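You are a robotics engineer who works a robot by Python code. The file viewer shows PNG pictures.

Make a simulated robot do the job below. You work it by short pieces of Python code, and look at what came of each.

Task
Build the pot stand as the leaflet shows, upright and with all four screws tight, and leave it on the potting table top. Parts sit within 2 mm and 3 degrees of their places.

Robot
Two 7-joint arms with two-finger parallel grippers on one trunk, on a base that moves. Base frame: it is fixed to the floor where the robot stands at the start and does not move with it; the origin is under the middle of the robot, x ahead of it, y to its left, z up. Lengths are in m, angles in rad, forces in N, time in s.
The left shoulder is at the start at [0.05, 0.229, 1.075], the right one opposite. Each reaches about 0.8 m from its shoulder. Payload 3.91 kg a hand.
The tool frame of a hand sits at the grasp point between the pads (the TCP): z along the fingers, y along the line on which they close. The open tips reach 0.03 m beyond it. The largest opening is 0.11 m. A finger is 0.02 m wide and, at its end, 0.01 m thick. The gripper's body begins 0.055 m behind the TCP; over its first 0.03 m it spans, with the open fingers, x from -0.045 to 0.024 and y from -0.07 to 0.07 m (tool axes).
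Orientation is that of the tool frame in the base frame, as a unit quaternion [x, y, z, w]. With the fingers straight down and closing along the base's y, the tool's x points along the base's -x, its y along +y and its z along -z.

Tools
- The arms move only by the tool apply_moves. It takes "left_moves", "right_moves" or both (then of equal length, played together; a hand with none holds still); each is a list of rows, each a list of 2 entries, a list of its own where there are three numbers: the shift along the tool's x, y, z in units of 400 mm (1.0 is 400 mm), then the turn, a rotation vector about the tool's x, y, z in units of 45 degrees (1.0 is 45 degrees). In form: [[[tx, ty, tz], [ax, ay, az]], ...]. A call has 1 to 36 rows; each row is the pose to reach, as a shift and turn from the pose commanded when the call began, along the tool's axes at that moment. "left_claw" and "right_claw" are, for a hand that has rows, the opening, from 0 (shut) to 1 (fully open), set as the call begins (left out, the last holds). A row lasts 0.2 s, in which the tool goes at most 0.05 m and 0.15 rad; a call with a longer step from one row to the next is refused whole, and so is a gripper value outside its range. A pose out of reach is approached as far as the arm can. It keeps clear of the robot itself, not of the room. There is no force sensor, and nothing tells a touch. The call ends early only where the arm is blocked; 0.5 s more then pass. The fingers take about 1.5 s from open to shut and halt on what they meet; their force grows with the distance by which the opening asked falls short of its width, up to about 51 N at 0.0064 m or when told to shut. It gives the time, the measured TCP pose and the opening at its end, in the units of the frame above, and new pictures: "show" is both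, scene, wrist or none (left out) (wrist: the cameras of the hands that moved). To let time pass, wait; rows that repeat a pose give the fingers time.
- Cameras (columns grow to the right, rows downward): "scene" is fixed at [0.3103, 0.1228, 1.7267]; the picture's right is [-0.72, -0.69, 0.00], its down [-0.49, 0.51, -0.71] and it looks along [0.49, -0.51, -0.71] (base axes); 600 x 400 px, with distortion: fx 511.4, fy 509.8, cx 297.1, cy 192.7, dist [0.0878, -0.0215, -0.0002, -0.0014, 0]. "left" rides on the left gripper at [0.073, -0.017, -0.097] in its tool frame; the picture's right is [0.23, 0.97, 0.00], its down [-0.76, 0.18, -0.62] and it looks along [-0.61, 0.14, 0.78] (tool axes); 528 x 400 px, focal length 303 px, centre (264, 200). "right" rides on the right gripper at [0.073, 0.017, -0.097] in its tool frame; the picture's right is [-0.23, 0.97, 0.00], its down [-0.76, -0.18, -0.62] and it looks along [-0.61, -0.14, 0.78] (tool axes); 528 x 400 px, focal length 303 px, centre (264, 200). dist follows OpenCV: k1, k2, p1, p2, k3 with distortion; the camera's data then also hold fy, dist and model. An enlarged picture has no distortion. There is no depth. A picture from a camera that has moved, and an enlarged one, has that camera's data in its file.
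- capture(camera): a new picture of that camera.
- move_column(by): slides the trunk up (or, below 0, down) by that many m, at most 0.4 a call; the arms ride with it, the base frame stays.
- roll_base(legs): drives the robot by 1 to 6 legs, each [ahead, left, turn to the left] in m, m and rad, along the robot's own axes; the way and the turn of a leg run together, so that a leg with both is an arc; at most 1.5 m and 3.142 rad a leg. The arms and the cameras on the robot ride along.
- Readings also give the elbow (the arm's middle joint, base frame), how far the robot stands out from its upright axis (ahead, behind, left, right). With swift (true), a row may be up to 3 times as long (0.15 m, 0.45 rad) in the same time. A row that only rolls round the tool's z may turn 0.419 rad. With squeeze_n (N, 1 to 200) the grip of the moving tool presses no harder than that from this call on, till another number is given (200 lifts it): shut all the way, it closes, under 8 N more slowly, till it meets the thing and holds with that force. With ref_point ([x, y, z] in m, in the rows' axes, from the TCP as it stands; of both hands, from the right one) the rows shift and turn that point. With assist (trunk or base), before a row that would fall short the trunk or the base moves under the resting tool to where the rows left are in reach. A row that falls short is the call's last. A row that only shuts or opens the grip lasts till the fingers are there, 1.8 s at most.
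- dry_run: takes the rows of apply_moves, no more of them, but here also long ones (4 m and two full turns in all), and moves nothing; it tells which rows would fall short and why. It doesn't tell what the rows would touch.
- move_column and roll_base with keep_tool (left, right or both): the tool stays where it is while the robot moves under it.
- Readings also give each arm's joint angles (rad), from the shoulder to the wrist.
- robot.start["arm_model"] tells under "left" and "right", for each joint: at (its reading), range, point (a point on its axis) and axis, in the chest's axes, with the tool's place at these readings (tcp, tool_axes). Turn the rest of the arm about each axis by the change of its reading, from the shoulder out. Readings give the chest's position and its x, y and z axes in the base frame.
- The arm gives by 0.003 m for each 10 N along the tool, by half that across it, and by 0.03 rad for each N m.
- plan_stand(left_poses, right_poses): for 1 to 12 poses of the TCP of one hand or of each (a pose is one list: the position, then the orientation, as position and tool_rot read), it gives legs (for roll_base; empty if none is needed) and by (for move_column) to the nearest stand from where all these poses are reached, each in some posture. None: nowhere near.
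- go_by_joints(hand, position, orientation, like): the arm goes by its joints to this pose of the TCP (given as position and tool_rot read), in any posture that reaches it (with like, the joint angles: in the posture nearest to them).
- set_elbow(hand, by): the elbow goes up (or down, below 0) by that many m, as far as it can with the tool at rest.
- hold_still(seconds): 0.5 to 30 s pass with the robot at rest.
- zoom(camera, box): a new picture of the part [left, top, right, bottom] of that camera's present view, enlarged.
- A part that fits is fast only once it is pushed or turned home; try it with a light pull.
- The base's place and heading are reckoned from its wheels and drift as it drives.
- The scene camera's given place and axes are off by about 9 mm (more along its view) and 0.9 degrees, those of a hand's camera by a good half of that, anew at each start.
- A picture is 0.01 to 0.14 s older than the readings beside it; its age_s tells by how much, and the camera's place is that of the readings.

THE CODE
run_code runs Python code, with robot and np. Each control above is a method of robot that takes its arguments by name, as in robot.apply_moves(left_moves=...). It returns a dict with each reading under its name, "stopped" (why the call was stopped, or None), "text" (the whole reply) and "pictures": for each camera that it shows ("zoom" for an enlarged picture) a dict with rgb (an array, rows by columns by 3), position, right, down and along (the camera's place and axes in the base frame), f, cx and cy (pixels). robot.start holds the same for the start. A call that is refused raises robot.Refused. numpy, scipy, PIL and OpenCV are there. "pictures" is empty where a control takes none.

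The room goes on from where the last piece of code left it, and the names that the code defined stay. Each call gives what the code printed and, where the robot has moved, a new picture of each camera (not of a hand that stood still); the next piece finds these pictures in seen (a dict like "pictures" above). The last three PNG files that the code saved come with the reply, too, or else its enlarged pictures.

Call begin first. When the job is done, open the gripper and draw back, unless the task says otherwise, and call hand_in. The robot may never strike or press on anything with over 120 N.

Request:
begin()

```text
The code runs in /workdir/runs/start0.
time: 0.0
left_position: [0.4784, -0.0405, 1.0708]
left_tool_rot: [-0.001, 1.0, 0.0, -0.001]
left_grip_width: 0.1099
left_joint angles: [1.74, -0.031, -1.159, 1.105, 1.545, -2.011, 1.168]
left_elbow: [0.3547, 0.2014, 1.1371]
right_position: [0.2723, -0.4225, 0.9959]
right_tool_rot: [0.0, 1.0, 0.0, 0.0]
right_grip_width: 0.1099
right_joint angles: [-0.935, 1.41, 1.417, 2.192, 1.78, -2.011, 0.515]
right_elbow: [0.0249, -0.5395, 1.0548]
trunk travel left (down, up): [-0.295, 0.208]
robot x, y, heading: [-0.0009, -0.0008, -0.003]
stands out: [0.524, 0.295, 0.295, 0.598]
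chest position: [-0.0001, -0.001, 1.0752]
chest axes: [[1.0, 0.0, 0.0], [0.0, 1.0, 0.0], [0.0, 0.0, 1.0]]
at 0 s; pictures: scene, right, left
```

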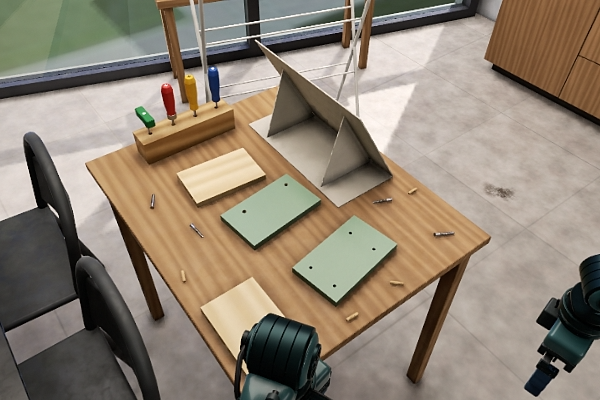

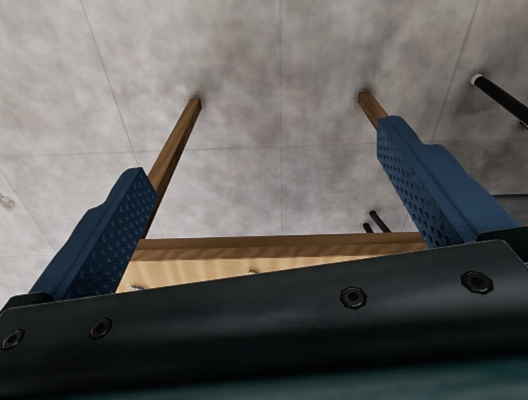

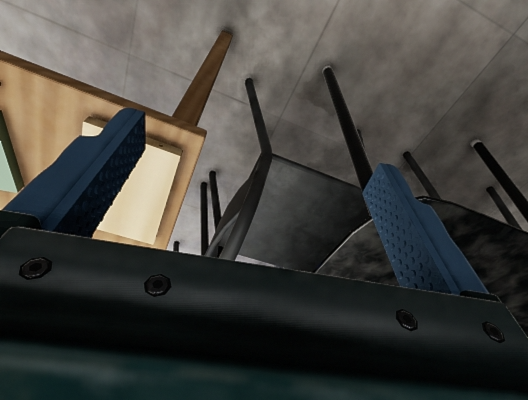

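```python
import json
s=robot.start
for k,v in s.items():
    if k not in('pictures','text'): print(k,v)
for k,v in s['pictures'].items():
    print(k,{a:b for a,b in v.items() if a!='rgb'})
z=robot.zoom(camera='scene',box=[120,30,420,230])
z=robot.zoom(camera='scene',box=[200,150,500,350])
z=robot.zoom(camera='scene',box=[80,130,380,330])
```

```text
stopped None
time 0.0
left_position [0.4784, -0.0405, 1.0708]
left_tool_rot [-0.001, 1.0, 0.0, -0.001]
left_grip_width 0.1099
left_joint angles [1.74, -0.031, -1.159, 1.105, 1.545, -2.011, 1.168]
left_elbow [0.3547, 0.2014, 1.1371]
right_position [0.2723, -0.4225, 0.9959]
right_tool_rot [0.0, 1.0, 0.0, 0.0]
right_grip_width 0.1099
right_joint angles [-0.935, 1.41, 1.417, 2.192, 1.78, -2.011, 0.515]
right_elbow [0.0249, -0.5395, 1.0548]
trunk travel left (down, up) [-0.295, 0.208]
robot x, y, heading [-0.0009, -0.0008, -0.003]
stands out [0.524, 0.295, 0.295, 0.598]
chest position [-0.0001, -0.001, 1.0752]
chest axes [[1.0, 0.0, 0.0], [0.0, 1.0, 0.0], [0.0, 0.0, 1.0]]
arm_model {'left': {'at': [1.74097, -0.03194, -1.15838, 1.10427, 1.54479, -2.0101, 1.16745], 'range': [[-1.15192, 2.96706], [-0.40143, 2.56563], [-2.56563, 2.56563], [0.03491, 2.51327], [-2.86234, 2.86234], [-2.00713, 2.00713], [-3.00197, 3.00197]], 'point': [[0.05, 0.1646, 0.0], [0.05, 0.229, 0.0], [0.1416, 0.226, 0.0157], [0.3534, 0.2008, 0.0603], [0.4061, 0.1286, 0.1005], [0.4789, -0.0412, 0.1872], [0.4788, -0.0412, 0.1322]], 'axis': [[0.0, -1.0, 0.0], [-0.1693, 0.0, 0.9856], [-0.9851, 0.0319, -0.1692], [0.1425, -0.4007, -0.9051], [-0.3566, 0.8322, -0.4246], [-0.9193, -0.3936, 0.0008], [0.001, -0.0004, 1.0]], 'slides': [False, False, False, False, False, False, False], 'tcp': [0.4787, -0.0411, -0.0028], 'tool_axes': [[-1.0, -0.0012, 0.001], [-0.0012, 1.0, 0.0004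], [-0.001, 0.0004, -1.0]]}, 'right': {'at': [-0.9355, 1.40953, 1.41668, 2.19248, 1.77954, -2.0101, 0.51417], 'range': [[-1.15192, 2.96706], [-0.40143, 2.56563], [-2.56563, 2.56563], [0.03491, 2.51327], [-2.86234, 2.86234], [-2.00713, 2.00713], [-3.00197, 3.00197]], 'point': [[0.05, -0.1646, 0.0], [0.05, -0.229, 0.0], [0.038, -0.3208, -0.0089], [0.0274, -0.5381, -0.0204], [0.1111, -0.5133, 0.0242], [0.2718, -0.4223, 0.111], [0.2718, -0.4223, 0.056]], 'axis': [[0.0, -1.0, 0.0], [-0.5934, 0.0, 0.8049], [-0.1293, -0.987, -0.0953], [-0.4644, -0.0247, 0.8853], [0.7875, 0.4458, 0.4255], [0.4926, -0.8703, 0.0], [0.0003, 0.0001, -1.0]], 'slides': [False, False, False, False, False, False, False], 'tcp': [0.2719, -0.4223, -0.079], 'tool_axes': [[-1.0, -0.0008, -0.0003], [-0.0008, 1.0, 0.0001], [0.0003, 0.0001, -1.0]]}}
scene {'position': array([0.3103, 0.1228, 1.7267]), 'right': array([-0.7203, -0.6937,  0.    ]), 'down': array([-0.4911,  0.5099, -0.7063]), 'along': array([ 0.49  , -0.5087, -0.7079]), 'f': 511.4, 'cx': 297.1, 'cy': 192.7, 'fy': 509.8, 'dist': array([ 0.0878, -0.0215, -0.0002, -0.0014,  0.    ]), 'model': 'radial', 'age_s': 0.042}
right {'position': array([ 0.1984, -0.4044,  1.0925]), 'right': array([2.246e-01, 9.744e-01, 1.000e-04]), 'down': array([ 0.7619, -0.1756,  0.6235]), 'along': array([ 0.6075, -0.1399, -0.7818]), 'f': 303.4, 'cx': 264.0, 'cy': 200.0, 'age_s': 0.054}
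left {'position': array([ 0.4067, -0.0597,  1.1683]), 'right': array([-0.2281,  0.9737,  0.001 ]), 'down': array([0.7623, 0.1779, 0.6223]), 'along': array([ 0.6057,  0.1427, -0.7828]), 'f': 303.4, 'cx': 264.0, 'cy': 200.0, 'age_s': 0.043}
at 0 s; pictures: 002_zoom.png, 003_zoom.png, 004_zoom.png
```

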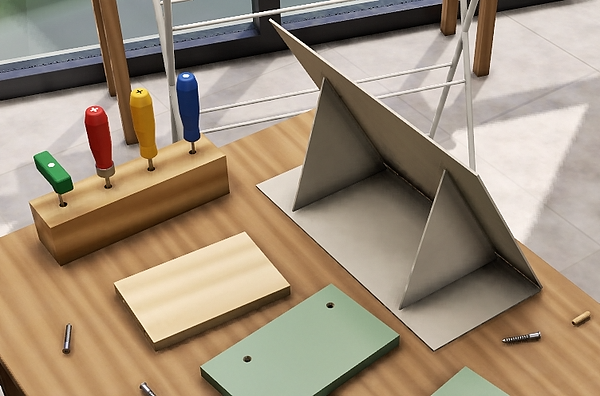

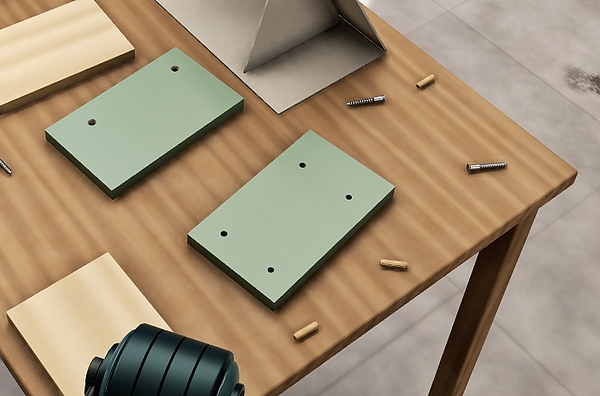

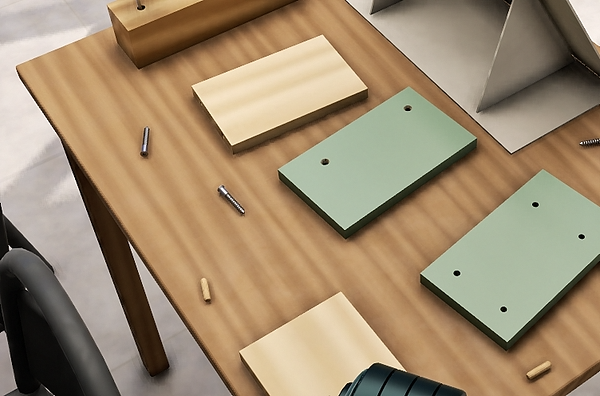

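```python
import cv2
from scipy.spatial.transform import Rotation as Rot, Slerp
from PIL import Image
np.set_printoptions(precision=4, suppress=True, linewidth=150)
def ray(p,u,v):
    if p.get('dist') is not None and np.any(np.abs(p['dist'])>0):
        K=np.array([[p['f'],0,p['cx']],[0,p.get('fy',p['f']),p['cy']],[0,0,1]])
        x,y=cv2.undistortPoints(np.array([[[u,v]]],float),K,np.array(p['dist']))[0,0]
    else:
        x=(u-p['cx'])/p['f']; y=(v-p['cy'])/p.get('fy',p['f'])
    d=np.array(p['along'])+x*np.array(p['right'])+y*np.array(p['down'])
    return np.array(p['position']), d/np.linalg.norm(d)
def onz(p,u,v,z):
    o,d=ray(p,u,v); return o+d*(z-o[2])/d[2]
def proj(p,X):
    X=np.array(X,float)-p['position']
    x=X@p['right']/(X@p['along']); y=X@p['down']/(X@p['along'])
    if p.get('dist') is not None:
        k1,k2,p1,p2,k3=p['dist']; r2=x*x+y*y; s=1+k1*r2+k2*r2*r2+k3*r2**3
        x,y=x*s+2*p1*x*y+p2*(r2+2*x*x), y*s+p1*(r2+2*y*y)+2*p2*x*y
    return np.stack([p['cx']+p['f']*x,p['cy']+p.get('fy',p['f'])*y],-1)
def tri(obs):
    A=np.zeros((3,3));b=np.zeros(3);R=[]
    for p,u,v in obs:
        o,d=ray(p,u,v);M=np.eye(3)-np.outer(d,d);A+=M;b+=M@o;R.append((M,o))
    X=np.linalg.solve(A,b)
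    return X,[float(np.linalg.norm(M@(X-o))) for M,o in R]
P0=robot.start['pictures']
print(z['pictures']['zoom'].keys(), {a:b for a,b in z['pictures']['zoom'].items() if a!='rgb'})
# table corners; near-left corner in the left camera
for zz in (0.7,0.75,0.8):
    print(zz,[onz(P0['scene'],u,v,zz) for u,v in [(86,163),(490,237),(275,87)]], onz(P0['left'],207,130,zz))
print(tri([(P0['scene'],415,383),(P0['right'],195,97)]))
print(tri([(P0['scene'],201,308),(P0['left'],155,244)]))
```

```text
dict_keys(['position', 'right', 'down', 'along', 'f', 'cx', 'cy', 'age_s', 'rgb']) {'position': array([0.3103, 0.1228, 1.7267]), 'right': array([-0.7203, -0.6937,  0.    ]), 'down': array([-0.4911,  0.5099, -0.7063]), 'along': array([ 0.49  , -0.5087, -0.7079]), 'f': 1014.9, 'cx': 429.7, 'cy': 124.4, 'age_s': 0.042}
0.7 [array([ 1.5577, -0.2711,  0.7   ]), array([ 0.5494, -0.844 ,  0.7   ]), array([ 1.4472, -0.9443,  0.7   ])] [ 0.6456 -0.1008  0.7   ]
0.75 [array([ 1.4969, -0.252 ,  0.75  ]), array([ 0.5378, -0.7969,  0.75  ]), array([ 1.3918, -0.8923,  0.75  ])] [ 0.6201 -0.0964  0.75  ]
0.8 [array([ 1.4362, -0.2328,  0.8   ]), array([ 0.5261, -0.7498,  0.8   ]), array([ 1.3364, -0.8404,  0.8   ])] [ 0.5946 -0.092   0.8   ]
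(array([ 0.5789, -0.7877, -0.1356]), [0.014691823330918981, 0.014691823330918993])
(array([ 0.8876, -0.1719,  0.7521]), [0.0032183520453590003, 0.0032183520453589604])
at 0 s; pictures: none, as the robot has not moved
```

```python
ST=dict(robot.start)
LOG=[]
def upd(r):
    global ST
    for k,v in r.items():
        if k not in ('pictures','text'): ST[k]=v
    if r.get('stopped'): print('STOPPED:',r['stopped'])
    return r
def pose(h):
    return np.array(ST[h+'_position'],float), Rot.from_quat(ST[h+'_tool_rot']).as_matrix()
def Rz(a): return Rot.from_euler('z',a,degrees=True).as_matrix()
def Rx(a): return Rot.from_euler('x',a,degrees=True).as_matrix()
def Ry(a): return Rot.from_euler('y',a,degrees=True).as_matrix()
DOWN=np.diag([-1.,1,-1])
def unit(v): v=np.array(v,float); return v/np.linalg.norm(v)
def mkrows(h,wps,step=0.04,astep=0.13,n=None,base=None):
    p0,R0=pose(h) if base is None else base
    rows=[];pp,RR=p0,R0
    for p,R in wps:
        p=pp if p is None else np.array(p,float); R=RR if R is None else R
        rv=Rot.from_matrix(RR.T@R).as_rotvec()
        k=n or max(1,int(np.ceil(max(np.linalg.norm(p-pp)/step,np.linalg.norm(rv)/astep))))
        for i in range(1,k+1):
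            pi=pp+(p-pp)*i/k; Ri=RR@Rot.from_rotvec(rv*i/k).as_matrix()
            rows.append((pi,Ri))
        pp,RR=p,R
    return rows
def rel(base,rows):
    p0,R0=base
    return [[(R0.T@(p-p0)/0.4).tolist(),(Rot.from_matrix(R0.T@R).as_rotvec()/(np.pi/4)).tolist()] for p,R in rows]
def path(h,wps,step=0.04,astep=0.13,claw=None,show=None,**kw):
    base=pose(h); rows=mkrows(h,wps,step,astep)
    r=None
    while rows:
        ch,rows=rows[:36],rows[36:]
        a={h+'_moves':rel(base,ch)}
        if claw is not None: a[h+'_claw']=claw
        if show and not rows: a['show']=show
        r=upd(robot.apply_moves(**a,**kw))
        base=ch[-1]
        if r.get('stopped'): break
    e=np.linalg.norm(pose(h)[0]-base[0]); ea=np.linalg.norm(Rot.from_matrix(pose(h)[1].T@base[1]).as_rotvec())
    if e>0.003 or ea>0.03: print('  off',h,pose(h)[0]-base[0],round(ea,3))
    return r
def mv(h,p=None,R=None,**kw): return path(h,[(p,R)],**kw)
def dry(h,wps):
    base=pose(h); rows=mkrows(h,wps,10,3)
    r=robot.dry_run(**{h+'_moves':rel(base,rows)}); print(r['text']); return r
def cap(c):
    r=robot.capture(camera=c); p=r['pictures'][c]
    if c!='scene': p['tcp']=pose(c)
    return p
def save(p,name,scale=1):
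    im=Image.fromarray(p['rgb'] if isinstance(p,dict) else p)
    if scale!=1: im=im.resize((int(im.width*scale),int(im.height*scale)),Image.BICUBIC)
    im.save(name+'.png')
def st():
    for h in('left','right'):
        print(h,np.array(ST[h+'_position']),np.array(ST[h+'_tool_rot']),ST[h+'_grip_width'],np.array(ST[h+'_joint angles']),ST[h+'_elbow'])
    print('base',ST['robot x, y, heading'],'chest',ST['chest position'],'out',ST['stands out'],'t',ST['time'])
print([onz(P0['scene'],u,v,0) for u,v in [(490,68),(600,125),(415,383),(158,318)]])
dry('right',[([0.5,-0.55,1.15],DOWN)])
dry('left',[([0.55,-0.1,1.15],DOWN)])
```

```text
[array([ 1.4036, -2.7327,  0.    ]), array([ 0.6955, -2.6082,  0.    ]), array([ 0.57  , -0.7317,  0.    ]), array([ 1.418 , -0.2668,  0.    ])]
right hand would fall short: row 1 (row 1: joint 1, 6 at its end (1 is at the shoulder); short by 0.249 m and 0.0 rad; another posture of the arm reaches the last pose; with assist the robot looks for a place from which the rows are in reach)
left hand would fall short: row 1 (row 1: joint 2 at its end (1 is at the shoulder); short by 0.049 m and 0.0 rad; the last pose is in reach with the trunk moved by 0.15 m; with assist the robot looks for a place from which the rows are in reach)
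at 0 s; pictures: scene
```

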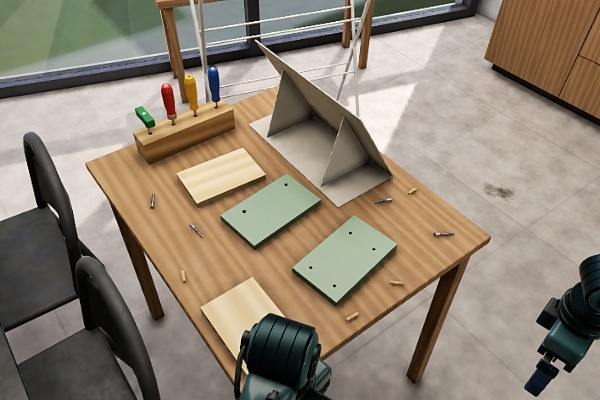

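```python
AM=robot.start['arm_model']
def chest():
    return np.array(ST['chest position'],float), np.array(ST['chest axes'],float).T
def fk(h,q,full=False):
    m=AM[h]; R=np.eye(3); t=np.zeros(3); pts=[];axs=[]
    for i in range(7):
        a=unit(m['axis'][i]); p=np.array(m['point'][i])
        pts.append(R@p+t); axs.append(R@a)
        Ri=Rot.from_rotvec(a*(q[i]-m['at'][i])).as_matrix()
        t=t+R@(p-Ri@p); R=R@Ri
    P=R@np.array(m['tcp'])+t; RR=R@np.array(m['tool_axes']).T
    return (P,RR,np.array(pts),np.array(axs)) if full else (P,RR)
def ik(h,P,R,q0,ch=None,it=60,center=0.0):
    c,Rc=chest() if ch is None else ch
    Pl=Rc.T@(np.array(P)-c); Rl=Rc.T@R
    rg=np.array(AM[h]['range']); q=np.array(q0,float); mid=rg.mean(1); half=(rg[:,1]-rg[:,0])/2
    for k in range(it):
        p,r,pts,ax=fk(h,q,True)
        e=np.r_[Pl-p,0.3*Rot.from_matrix(Rl@r.T).as_rotvec()]
        J=np.vstack([np.cross(ax,p-pts).T,0.3*ax.T])
        Ji=J.T@np.linalg.inv(J@J.T+1e-4*np.eye(6))
        dq=Ji@e
        if center and k<it-8:
            g=-((q-mid)/half)**5/half
            dq+=center*(np.eye(7)-Ji@J)@g
        m=np.abs(dq).max()
        if m>0.3: dq*=0.3/m
        q=np.clip(q+dq,rg[:,0],rg[:,1])
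        if not center and np.linalg.norm(e)<1e-5: break
    p,r=fk(h,q); err=np.linalg.norm(np.r_[Pl-p,0.3*Rot.from_matrix(Rl@r.T).as_rotvec()])
    marg=np.minimum(q-rg[:,0],rg[:,1]-q)
    return q,err,marg
r=upd(robot.move_column(by=0.2)); st()
print(fk('right',ST['right_joint angles'])[0]+chest()[0])
save(cap('left'),'l');save(cap('right'),'r')
```

```text
left [ 0.4788 -0.0414  1.2706] [-0.001  1.     0.    -0.001] 0.1099 [ 1.744 -0.031 -1.161  1.103  1.548 -2.009  1.168] [0.3547, 0.1999, 1.333]
right [ 0.2721 -0.4231  1.1953] [0. 1. 0. 0.] 0.1099 [-0.956  1.41   1.435  2.192  1.78  -2.007  0.513] [0.0278, -0.5378, 1.2539]
base [-0.0009, -0.0008, -0.003] chest [0.0002, -0.0009, 1.2743] out [0.524, 0.295, 0.295, 0.598] t 3.0
[ 0.2722 -0.4234  1.1953]
at 3 s; pictures: scene, right, left, l.png, r.png
```

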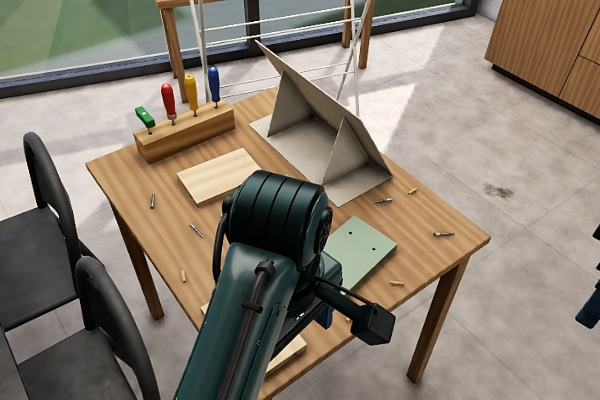

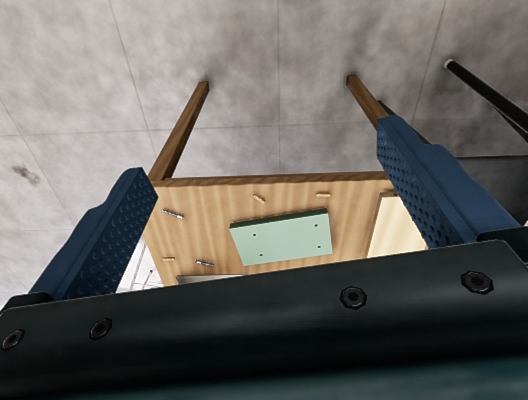

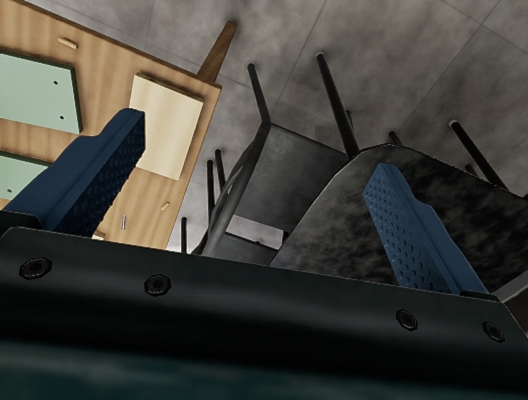

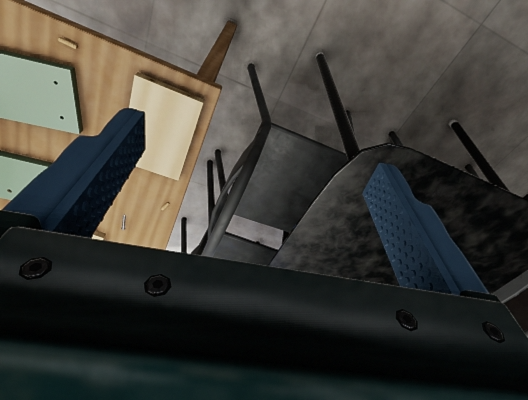

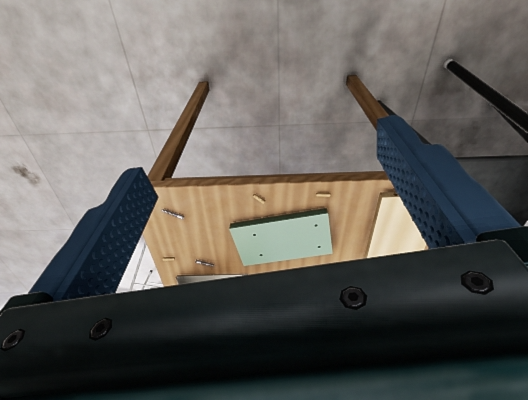

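```python
ims=[]
p,R=pose('right')
for a,t in ((-50,15),(-110,15)):
    mv('right',[0.27,-0.45,1.15],Rz(a)@Ry(-t)@DOWN,astep=0.14)
    c=cap('right'); ims.append(c)
    print([onz(c,u,v,0) for u,v in [(10,10),(520,10),(264,120),(200,250),(400,230)]])
save(np.hstack([c['rgb'][::-1,::-1] for c in ims]),'a'); st()
```

```text
[array([-0.3001, -1.1459,  0.    ]), array([ 1.3931, -0.3193,  0.    ]), array([ 0.7338, -1.1967,  0.    ]), array([ 0.8634, -2.6248,  0.    ]), array([ 2.2642, -1.7203, -0.    ])]
[array([-0.6182, -0.3009,  0.    ]), array([ 0.9402, -1.3619,  0.    ]), array([-0.1494, -1.2246,  0.    ]), array([-1.3269, -2.047 ,  0.    ]), array([ 0.155 , -2.8152,  0.    ])]
left [ 0.4778 -0.0419  1.272 ] [-0.001  1.     0.    -0.001] 0.1099 [ 1.738 -0.03  -1.162  1.11   1.546 -2.005  1.169] [0.3528, 0.199, 1.335]
right [ 0.2703 -0.4491  1.1512] [ 0.813  0.567 -0.107  0.076] 0.1099 [-1.063  1.422  1.326  2.25   1.497 -2.019  2.416] [0.0286, -0.5388, 1.2607]
base [-0.0009, -0.0008, -0.003] chest [0.0002, 0.0003, 1.2762] out [0.524, 0.295, 0.295, 0.6] t 6.9
at 7 s; pictures: scene, right, a.png
```

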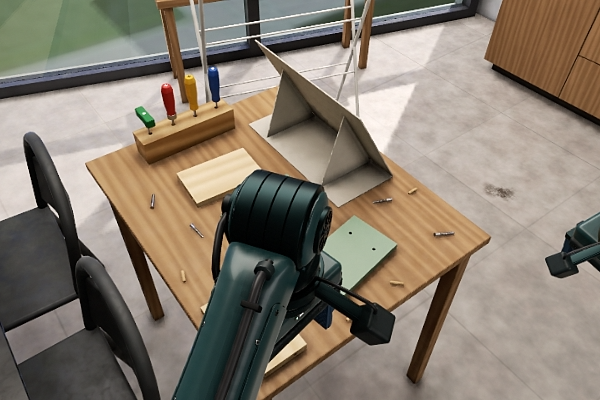

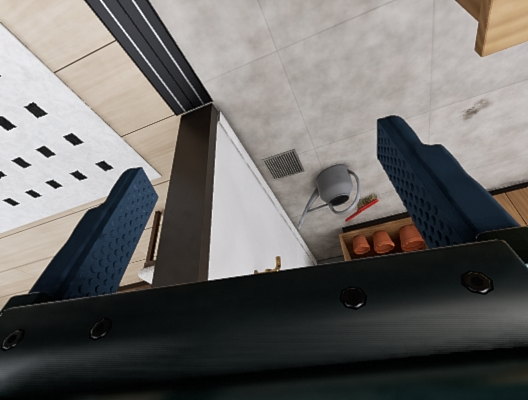

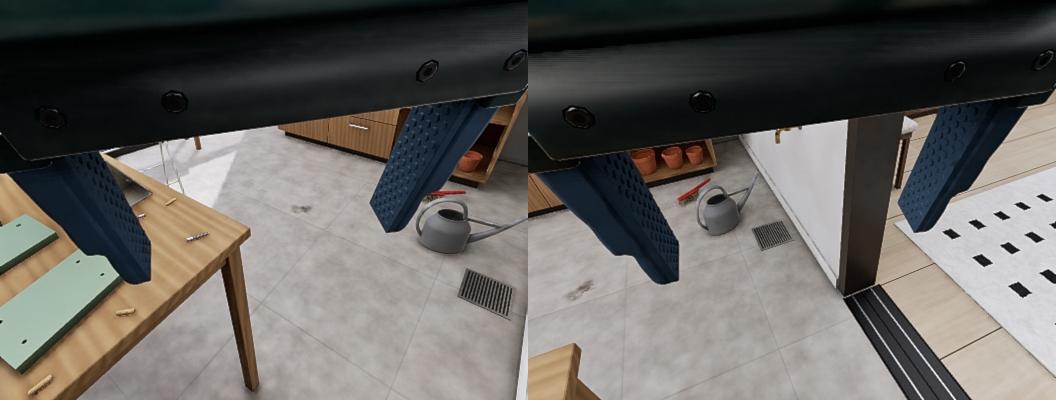

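```python
c=ims[1]
print('post',onz(c,213,103,0),onz(c,181,115,0),'wall end',onz(c,316,262,0),'can',onz(c,336,166,0),onz(c,352,180,0),'brush',onz(c,378,200,0),'drain',onz(c,283,165,0),'shelf',onz(c,340,229,0),onz(c,410,216,0))
c=ims[0]
print('leg',onz(c,528-250,400-388,0),'can',onz(c,528-420,400-243,0),onz(c,528-445,400-252,0),'cab',onz(c,528-285,400-135,0),onz(c,528-385,400-162,0))
print(tri([(ims[0],528-249,400-230),(P0['scene'],490,237)]))
print('rack', [onz(P0['scene'],u,v,0) for u,v in [(358,118),(205,100)]], onz(ims[0],528-183,400-194,0))
```

```text
post [-0.2906 -1.0026  0.    ] [-0.4595 -0.9657  0.    ] wall end [-0.6538 -2.9176  0.    ] can [ 0.0176 -1.7637  0.    ] [ 0.0515 -1.9502  0.    ] brush [ 0.1263 -2.2757  0.    ] drain [-0.2361 -1.5648  0.    ] shelf [-0.2388 -2.4815  0.    ] [ 0.2695 -2.6432  0.    ]
leg [ 0.5541 -0.7364  0.    ] can [ 0.0737 -1.7725  0.    ] [-0.048  -1.7541  0.    ] cab [ 1.3253 -2.7697  0.    ] [ 0.3977 -2.59    0.    ]
(array([ 0.5503, -0.8483,  0.6968]), [0.0009521585532628319, 0.0009521585532629518])
rack [array([ 1.67  , -1.7778,  0.    ]), array([ 2.4159, -1.2958,  0.    ])] [ 1.6088 -1.628   0.    ]
at 7 s; pictures: none, as the robot has not moved
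```

```python
mv('right',[0.3,-0.4,1.17],DOWN,astep=0.14)
r=upd(robot.roll_base(legs=[[0.13,-0.45,0],[0,-0.8,0]])); st()
if not r['stopped']:
    r=upd(robot.roll_base(legs=[[0.5,-0.1,0],[0.3,-0.25,0],[0,0,1.43]])); st()
```

```text
left [ 0.614  -1.2894  1.2719] [-0.005  1.     0.    -0.001] 0.1099 [ 1.752 -0.035 -1.157  1.093  1.55  -2.014  1.162] [0.4882, -1.0529, 1.3361]
right [ 0.4394 -1.6508  1.1691] [-0.006  1.     0.001  0.   ] 0.1099 [-0.815  1.491  1.178  2.185  1.742 -1.894  0.572] [0.191, -1.7938, 1.2584]
base [0.1356, -1.2522, 0.01] chest [0.1354, -1.2518, 1.2691] out [0.524, 0.295, 0.295, 0.601] t 21.6
STOPPED: stopped in leg 2: the robot was blocked; the commanded pose is now the measured one
left [ 1.2729 -1.5113  1.2724] [-0.002  1.     0.     0.   ] 0.1099 [ 1.754 -0.037 -1.157  1.089  1.55  -2.016  1.161] [1.1455, -1.2718, 1.3352]
right [ 1.0955 -1.8724  1.1695] [-0.004  1.     0.002  0.   ] 0.1099 [-0.815  1.492  1.178  2.185  1.742 -1.894  0.572] [0.8446, -2.0138, 1.2629]
base [0.7953, -1.4708, -0.001] chest [0.794, -1.473, 1.2698] out [0.524, 0.295, 0.295, 0.601] t 32.1
at 32 s; pictures: scene, right, left
```

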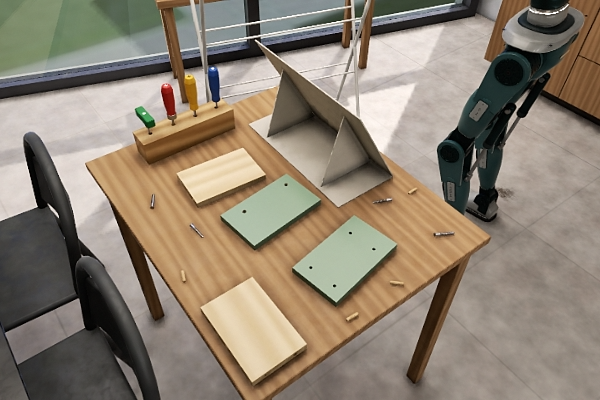

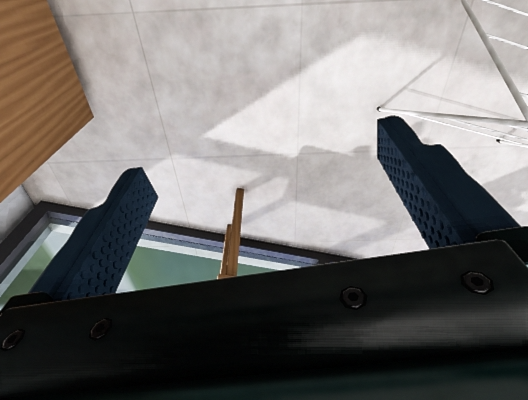

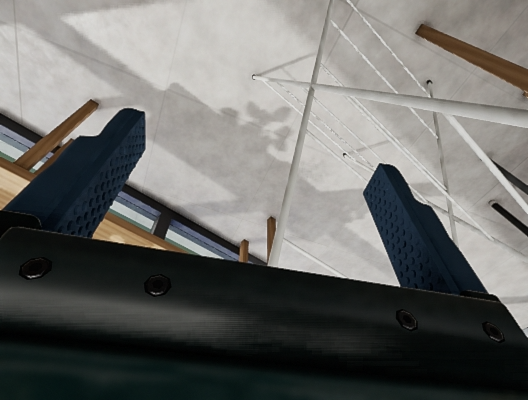

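```python
print(r['text'])
c=seen['right']; print(onz(c,93,117,0),onz(c,380,108,0),onz(c,240,190,0))
r=upd(robot.roll_base(legs=[[0,0.15,0]])); st()
z=robot.zoom(camera='scene',box=[380,0,600,240])
```

```text
time: 32.1
left_position: [1.2729, -1.5113, 1.2724]
left_tool_rot: [-0.002, 1.0, 0.0, 0.0]
left_grip_width: 0.1099
left_joint angles: [1.754, -0.037, -1.157, 1.089, 1.55, -2.016, 1.161]
left_elbow: [1.1455, -1.2718, 1.3352]
right_position: [1.0955, -1.8724, 1.1695]
right_tool_rot: [-0.004, 1.0, 0.002, 0.0]
right_grip_width: 0.1099
right_joint angles: [-0.815, 1.492, 1.178, 2.185, 1.742, -1.894, 0.572]
right_elbow: [0.8446, -2.0138, 1.2629]
trunk travel left (down, up): [-0.49, 0.013]
robot x, y, heading: [0.7953, -1.4708, -0.001]
stands out: [0.524, 0.295, 0.295, 0.601]
chest position: [0.794, -1.473, 1.2698]
chest axes: [[1.0, 0.004, 0.0], [-0.004, 1.0, 0.0001], [0.0, -0.0001, 1.0]]
stopped in leg 2: the robot was blocked; the commanded pose is now the measured one
[ 1.3862 -2.699   0.    ] [ 1.6232 -1.4743  0.    ] [ 1.9124 -2.1794  0.    ]
left [ 1.272  -1.3594  1.2728] [-0.003  1.     0.    -0.001] 0.1099 [ 1.754 -0.037 -1.157  1.091  1.55  -2.016  1.161] [1.1465, -1.1201, 1.3353]
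right [ 1.094  -1.722   1.1692] [-0.005  1.     0.002  0.   ] 0.1099 [-0.815  1.492  1.178  2.185  1.742 -1.894  0.572] [0.8464, -1.8582, 1.2598]
base [0.7956, -1.3218, 0.007] chest [0.7925, -1.3218, 1.2693] out [0.524, 0.295, 0.295, 0.602] t 34.3
at 34 s; pictures: scene, right, left, 022_zoom.png
```

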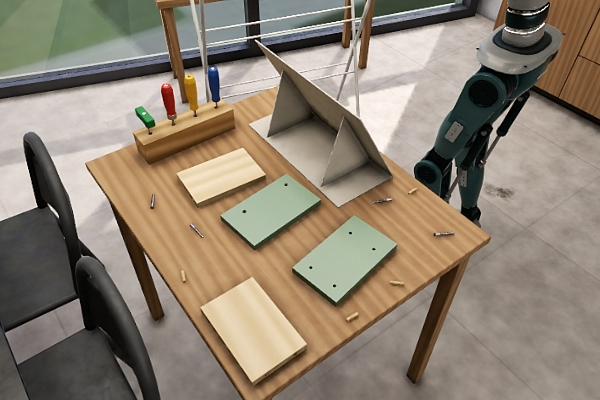

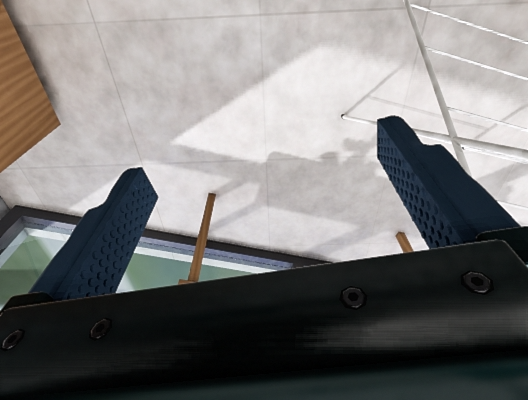

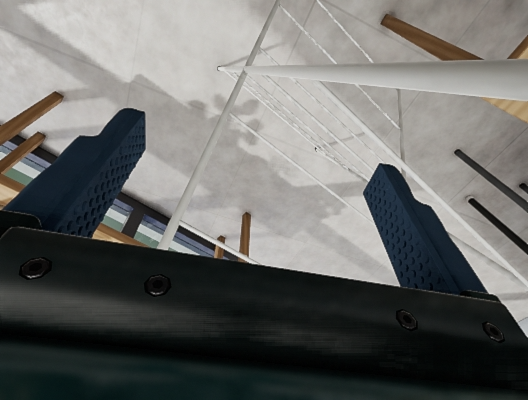

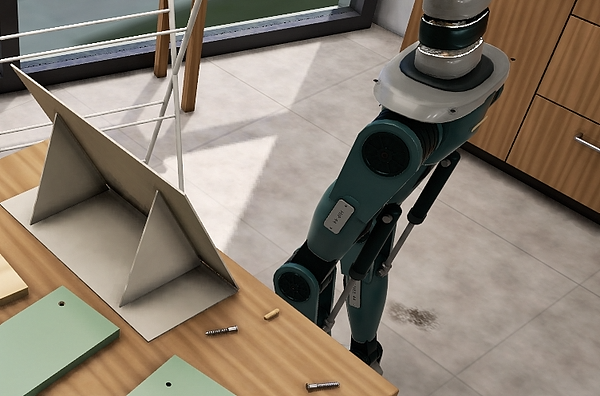

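```python
cL1=seen['left']
r=upd(robot.roll_base(legs=[[-0.25,0,0]])); st()
cL2=cap('left'); save(cL2,'a',1.5)
```

```text
left [ 1.0191 -1.364   1.273 ] [ 0.     1.     0.    -0.001] 0.1099 [ 1.754 -0.037 -1.157  1.089  1.55  -2.016  1.161] [0.8915, -1.1226, 1.3331]
right [ 0.8391 -1.7249  1.1691] [0.    1.    0.002 0.001] 0.1099 [-0.815  1.491  1.178  2.185  1.742 -1.894  0.572] [0.5916, -1.8603, 1.2584]
base [0.5409, -1.3176, 0.0] chest [0.5403, -1.323, 1.2697] out [0.524, 0.295, 0.295, 0.601] t 36.5
at 36 s; pictures: scene, right, left, a.png
```

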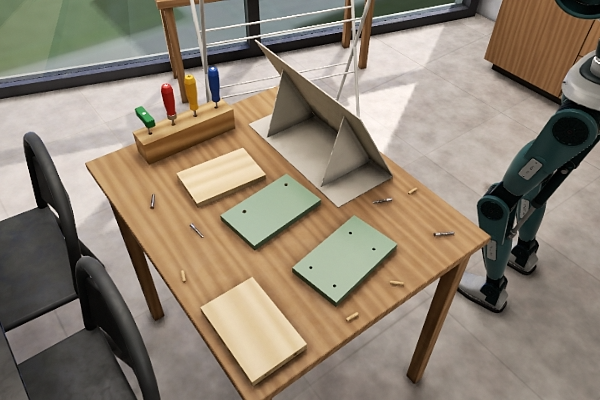

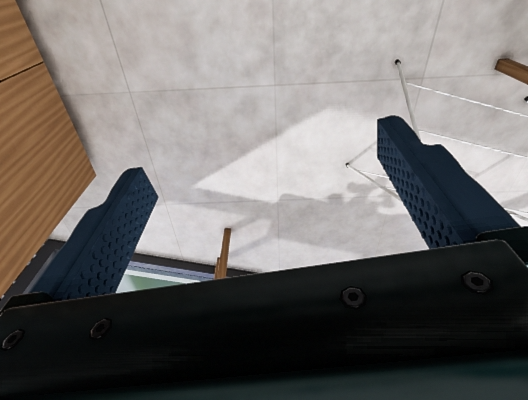

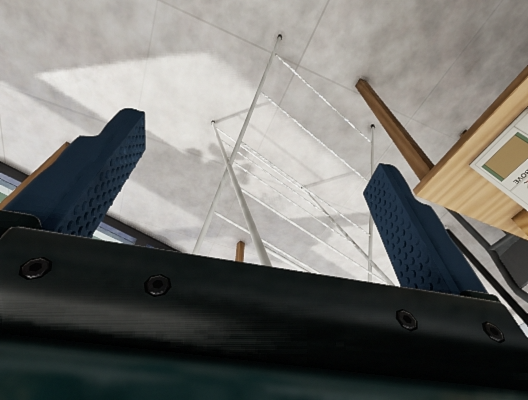

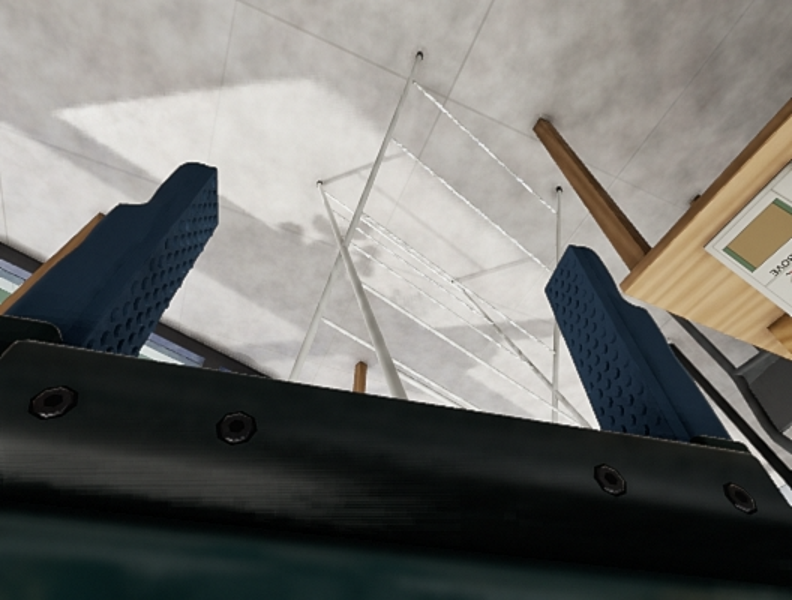

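```python
r=upd(robot.roll_base(legs=[[0,0,1.43]])); st()
CAM={'left':dict(p=np.array([0.073,-0.017,-0.097])),'right':dict(p=np.array([0.073,0.017,-0.097]))}
for h in CAM:
    c=cap(h); p,R=c['tcp']
    CAM[h]['R']=R.T@np.array([c['right'],c['down'],c['along']]).T; CAM[h]['p']=R.T@(c['position']-p)
    print(h,CAM[h])
print([onz(P0['scene'],u,v,0.7) for u,v in [(250,124),(337,207),(392,177)]])
```

```text
left [ 0.6686 -0.8586  1.2726] [-0.639  0.769 -0.001 -0.001] 0.1099 [ 1.754 -0.035 -1.157  1.091  1.55  -2.014  1.161] [0.4082, -0.9369, 1.331]
right [ 0.9899 -1.1021  1.1695] [-0.641  0.768  0.002 -0.001] 0.1099 [-0.815  1.492  1.178  2.185  1.742 -1.894  0.572] [1.0784, -1.371, 1.2607]
base [0.5412, -1.3242, 1.388] chest [0.54, -1.3228, 1.2697] out [0.524, 0.295, 0.295, 0.601] t 40.2
left {'p': array([ 0.0749, -0.0175, -0.0958]), 'R': array([[ 0.226 , -0.7603, -0.609 ],
       [ 0.9742,  0.1762,  0.1416],
       [-0.0003, -0.6252,  0.7805]])}
right {'p': array([ 0.0726,  0.0176, -0.0982]), 'R': array([[-0.2298, -0.7619, -0.6055],
       [ 0.9733, -0.1785, -0.1447],
       [ 0.0022, -0.6226,  0.7826]])}
[array([ 1.3524, -0.7373,  0.7   ]), array([ 0.9029, -0.6511,  0.7   ]), array([ 0.8665, -0.8539,  0.7   ])]
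at 40 s; pictures: scene, right, left
```

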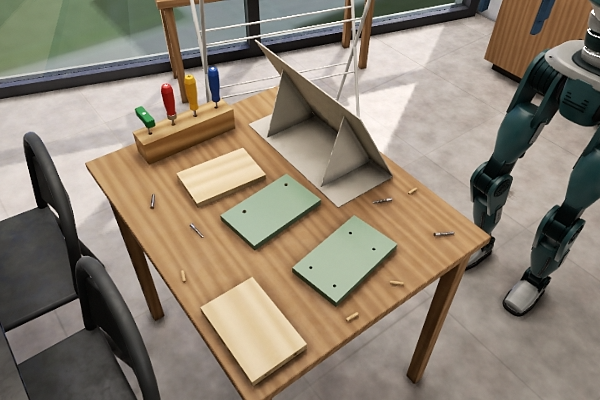

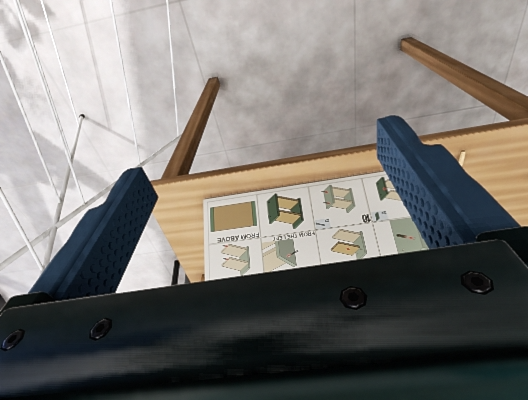

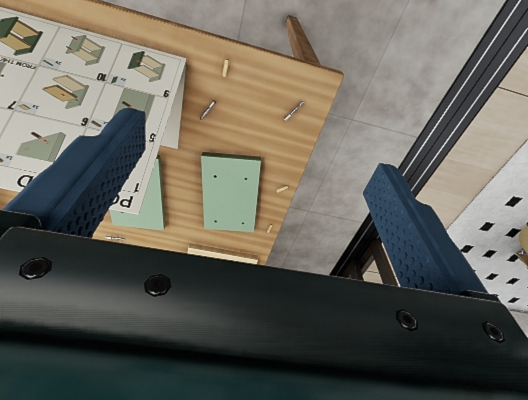

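```python
for h,sg in(('left',-1),('right',1)):
    CAM[h]['p']=np.array([0.073,0.017*sg,-0.097])
    a=unit([-0.607,-0.1415*sg,0.782]); rr=unit([-0.227*sg,0.974,0]); rr=unit(rr-a*(a@rr)); CAM[h]['R']=np.array([rr,np.cross(a,rr),a]).T
def lookpose(h,cam,target,px=(264,110),up=(0,0,1)):
    d=unit(np.array(target)-np.array(cam))
    dc=unit([(px[0]-264)/303.4,(px[1]-200)/303.4,1])
    uc=unit(np.array([0,1.,0])-dc*dc[1]); u=np.array(up,float); u=unit(u-d*(d@u))
    Rc=np.array([d,u,np.cross(d,u)]).T@np.array([dc,uc,np.cross(dc,uc)])
    R=Rc@CAM[h]['R'].T
    return np.array(cam)-R@CAM[h]['p'],R
def zoomr(c,box,name=None,rot=True):
    z=robot.zoom(camera=c,box=[int(b) for b in box])['pictures']['zoom']
    if c!='scene': z['tcp']=pose(c)
    if name: save(z['rgb'][::-1,::-1] if rot else z['rgb'],name)
    return z
p,R=lookpose('right',[1.02,-1.2,1.18],[1.09,-0.78,0.85],px=(264,130))
print(p,R); dry('right',[(p,R)])
```

```text
[ 1.0382 -1.091   1.1269] [[ 0.0808 -0.994   0.0737]
 [-0.8958 -0.04    0.4426]
 [-0.437  -0.1018 -0.8937]]
every row is in reach
at 40 s; pictures: scene
```

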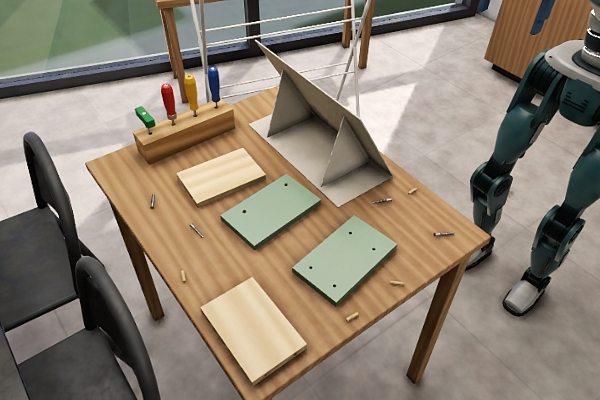

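```python
mv('right',p,R)
z=zoomr('right',[120,20,410,240],'a')
```

```text
at 42 s; pictures: scene, right, a.png
```

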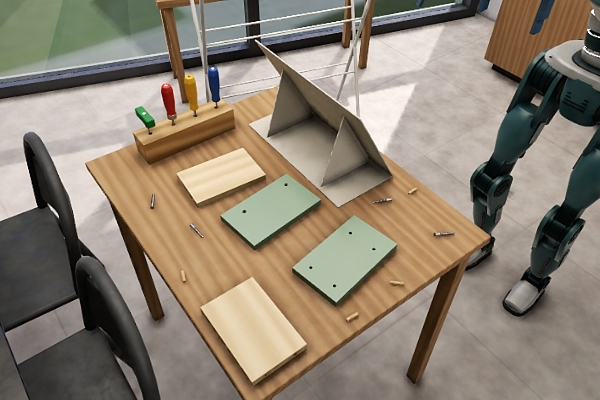

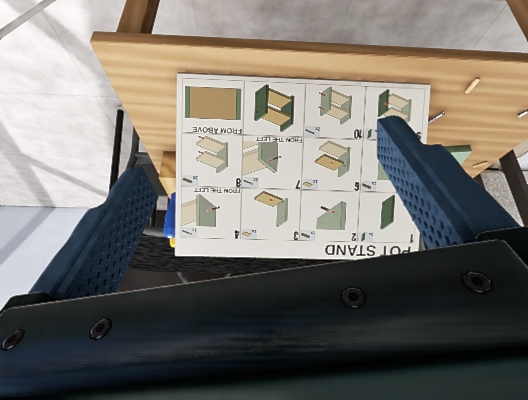

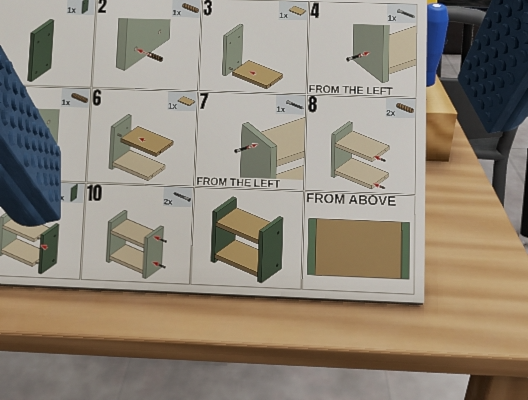

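```python
p,R=lookpose('right',[1.0,-1.2,1.18],[1.05,-0.78,0.87],px=(245,135))
mv('right',p,R)
c=cap('right')
z=zoomr('right',[100,20,400,247],'a')
```

```text
at 42 s; pictures: scene, right, a.png
```

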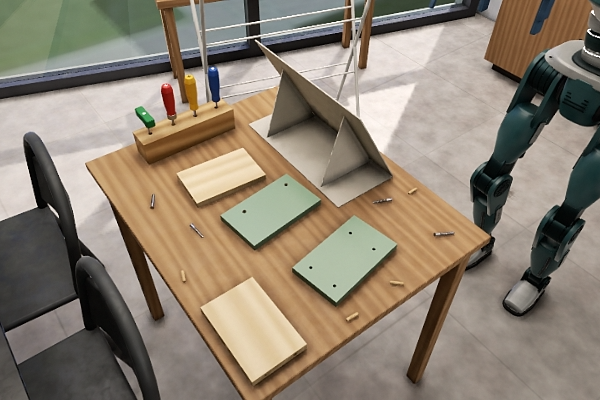

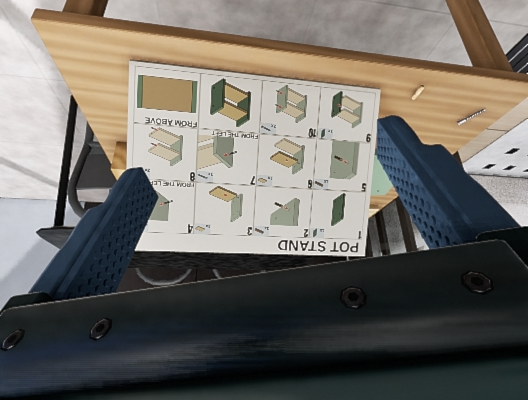

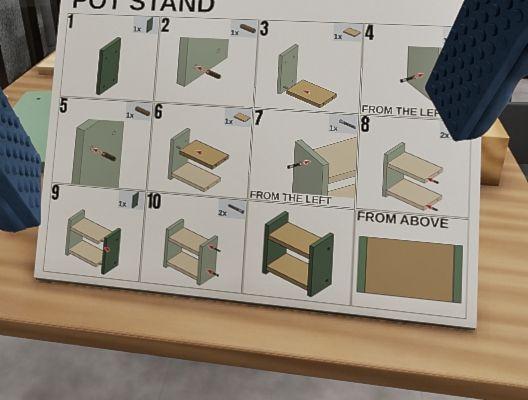

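```python
cen={1:(336,211),2:(281,210),3:(225,207),5:(343,165),6:(287,163),7:(226,158),8:(166,152),9:(349,114),10:(291,108),11:(231,101),12:(167,94)}
def pan(k): 
    u,v=cen[k]; return zoomr('right',[u-40,v-30,u+40,v+30])['rgb'][::-1,::-1]
def grid(ims,n):
    ims=list(ims)
    while len(ims)%n: ims.append(np.zeros_like(ims[0]))
    return np.vstack([np.hstack(ims[i:i+n]) for i in range(0,len(ims),n)])
save(grid([pan(k) for k in (1,2,3,5)],2),'a')
save(grid([pan(k) for k in (6,7,8,9)],2),'b')
save(grid([pan(k) for k in (10,11,12)],2),'c')
```

```text
at 42 s; pictures: a.png, b.png, c.png
```

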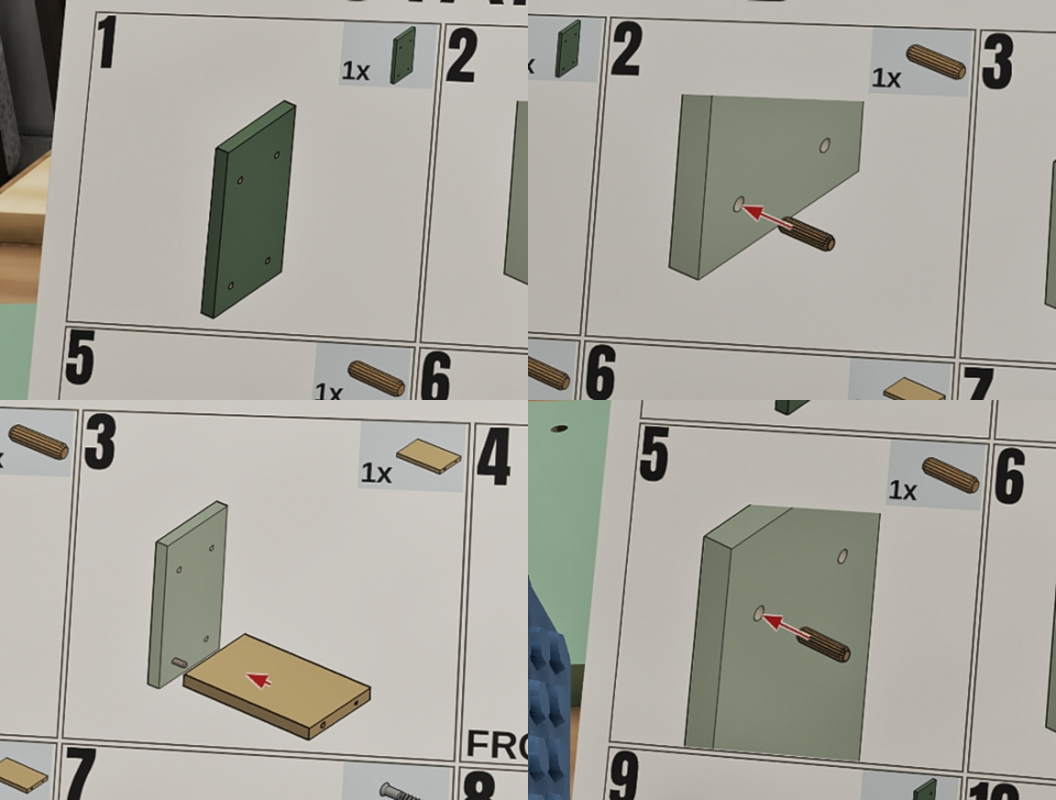

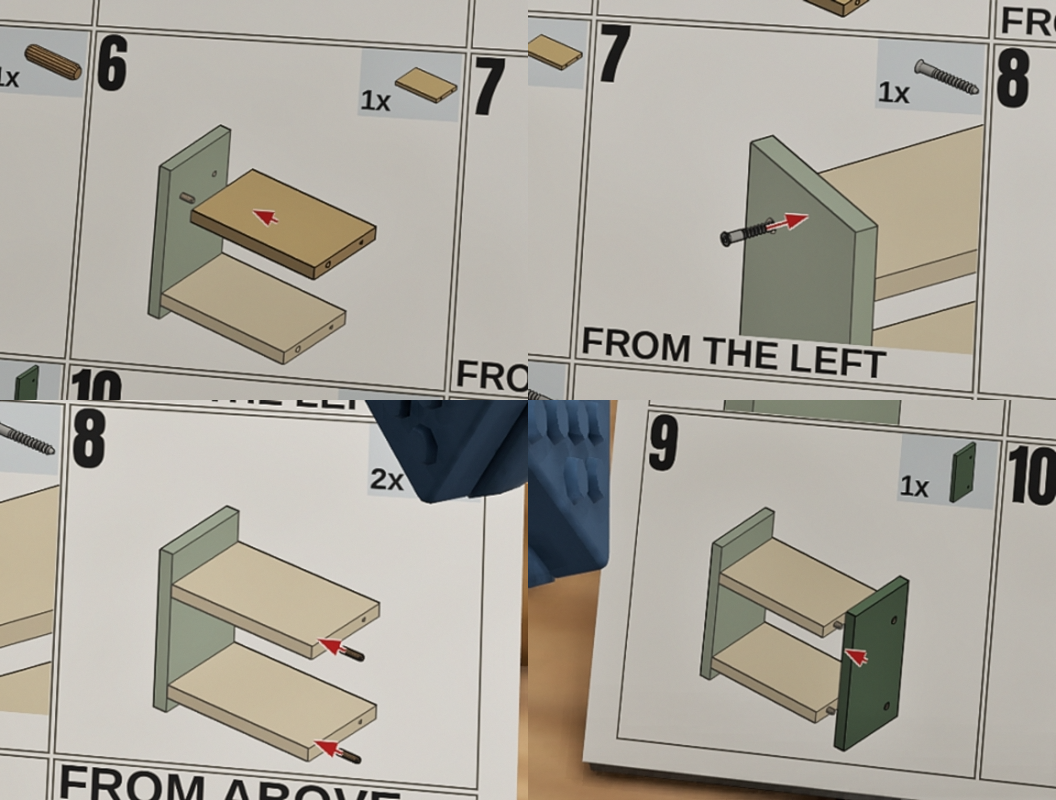

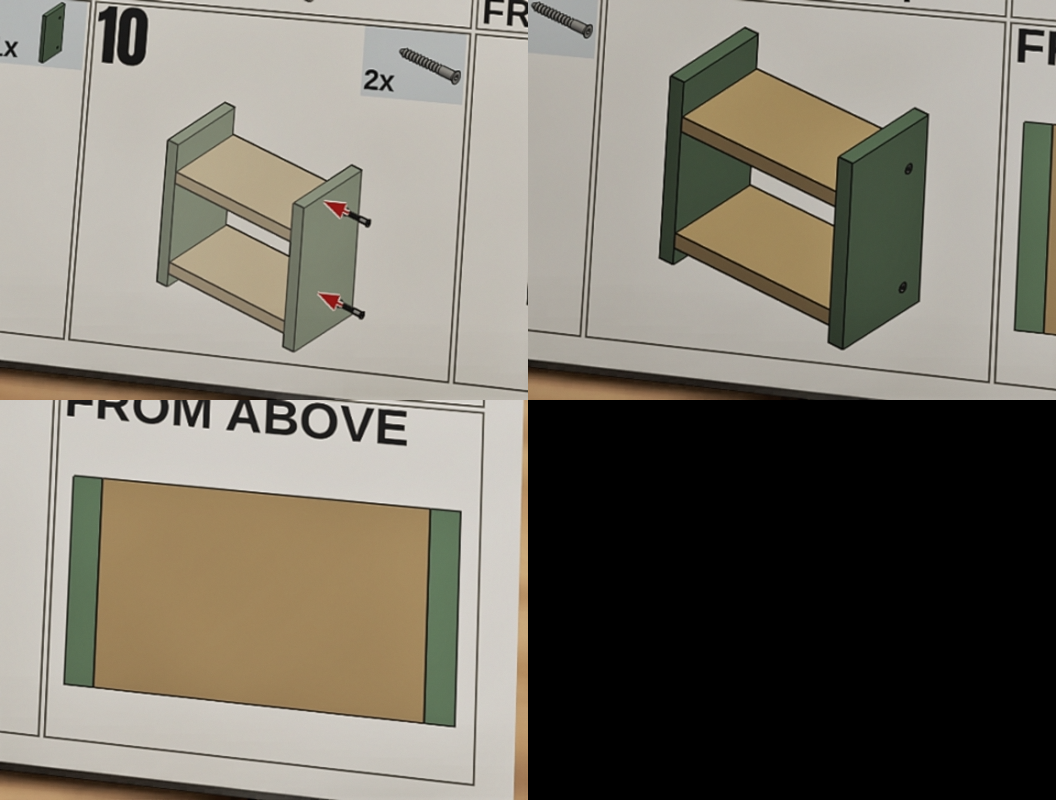

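```python
S=P0['scene']; Sn=cap('scene')
def quad(p,pts,z):
    X=np.array([onz(p,u,v,z) for u,v in pts]); return X,[round(float(np.linalg.norm(X[i]-X[(i+1)%len(X)])),4) for i in range(len(X))]
for n,pts in dict(gA=[(292,268),(354,216),(397,246),(335,300)],gB=[(220,216),(286,174),(321,198),(254,244)],s1=[(177,174),(243,148),(266,173),(197,201)],s2=[(201,308),(252,277),(307,344),(254,380)]).items():
    print(n,*quad(S,pts,0.716))
z1=zoomr('scene',[125,55,245,135]); z2=zoomr('scene',[365,170,465,245])
u,v=cen[10]; z3=zoomr('right',[u-36,v+8,u-6,v+31]); z4=zoomr('right',[u-45-60+35,v-28,u-45-60+75,v+2])
save(np.hstack([z1['rgb'],z2['rgb']]),'a'); save(np.hstack([z3['rgb'][::-1,::-1],z4['rgb'][::-1,::-1]]),'b')
```

```text
gA [[ 0.839  -0.4082  0.716 ]
 [ 0.8394 -0.6454  0.716 ]
 [ 0.6965 -0.6411  0.716 ]
 [ 0.7045 -0.4121  0.716 ]] [0.2371, 0.143, 0.2291, 0.1346]
gB [[ 1.0968 -0.3977  0.716 ]
 [ 1.0863 -0.6365  0.716 ]
 [ 0.9479 -0.6344  0.716 ]
 [ 0.9608 -0.3951  0.716 ]] [0.239, 0.1384, 0.2396, 0.136]
s1 [[ 1.312  -0.4185  0.716 ]
 [ 1.263  -0.6282  0.716 ]
 [ 1.1311 -0.5992  0.716 ]
 [ 1.1848 -0.3903  0.716 ]] [0.2154, 0.135, 0.2157, 0.1303]
s2 [[ 0.9099 -0.1863  0.716 ]
 [ 0.8894 -0.3231  0.716 ]
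 [ 0.6759 -0.2875  0.716 ]
 [ 0.6997 -0.1559  0.716 ]] [0.1384, 0.2165, 0.1338, 0.2124]
at 42 s; pictures: a.png, b.png
```

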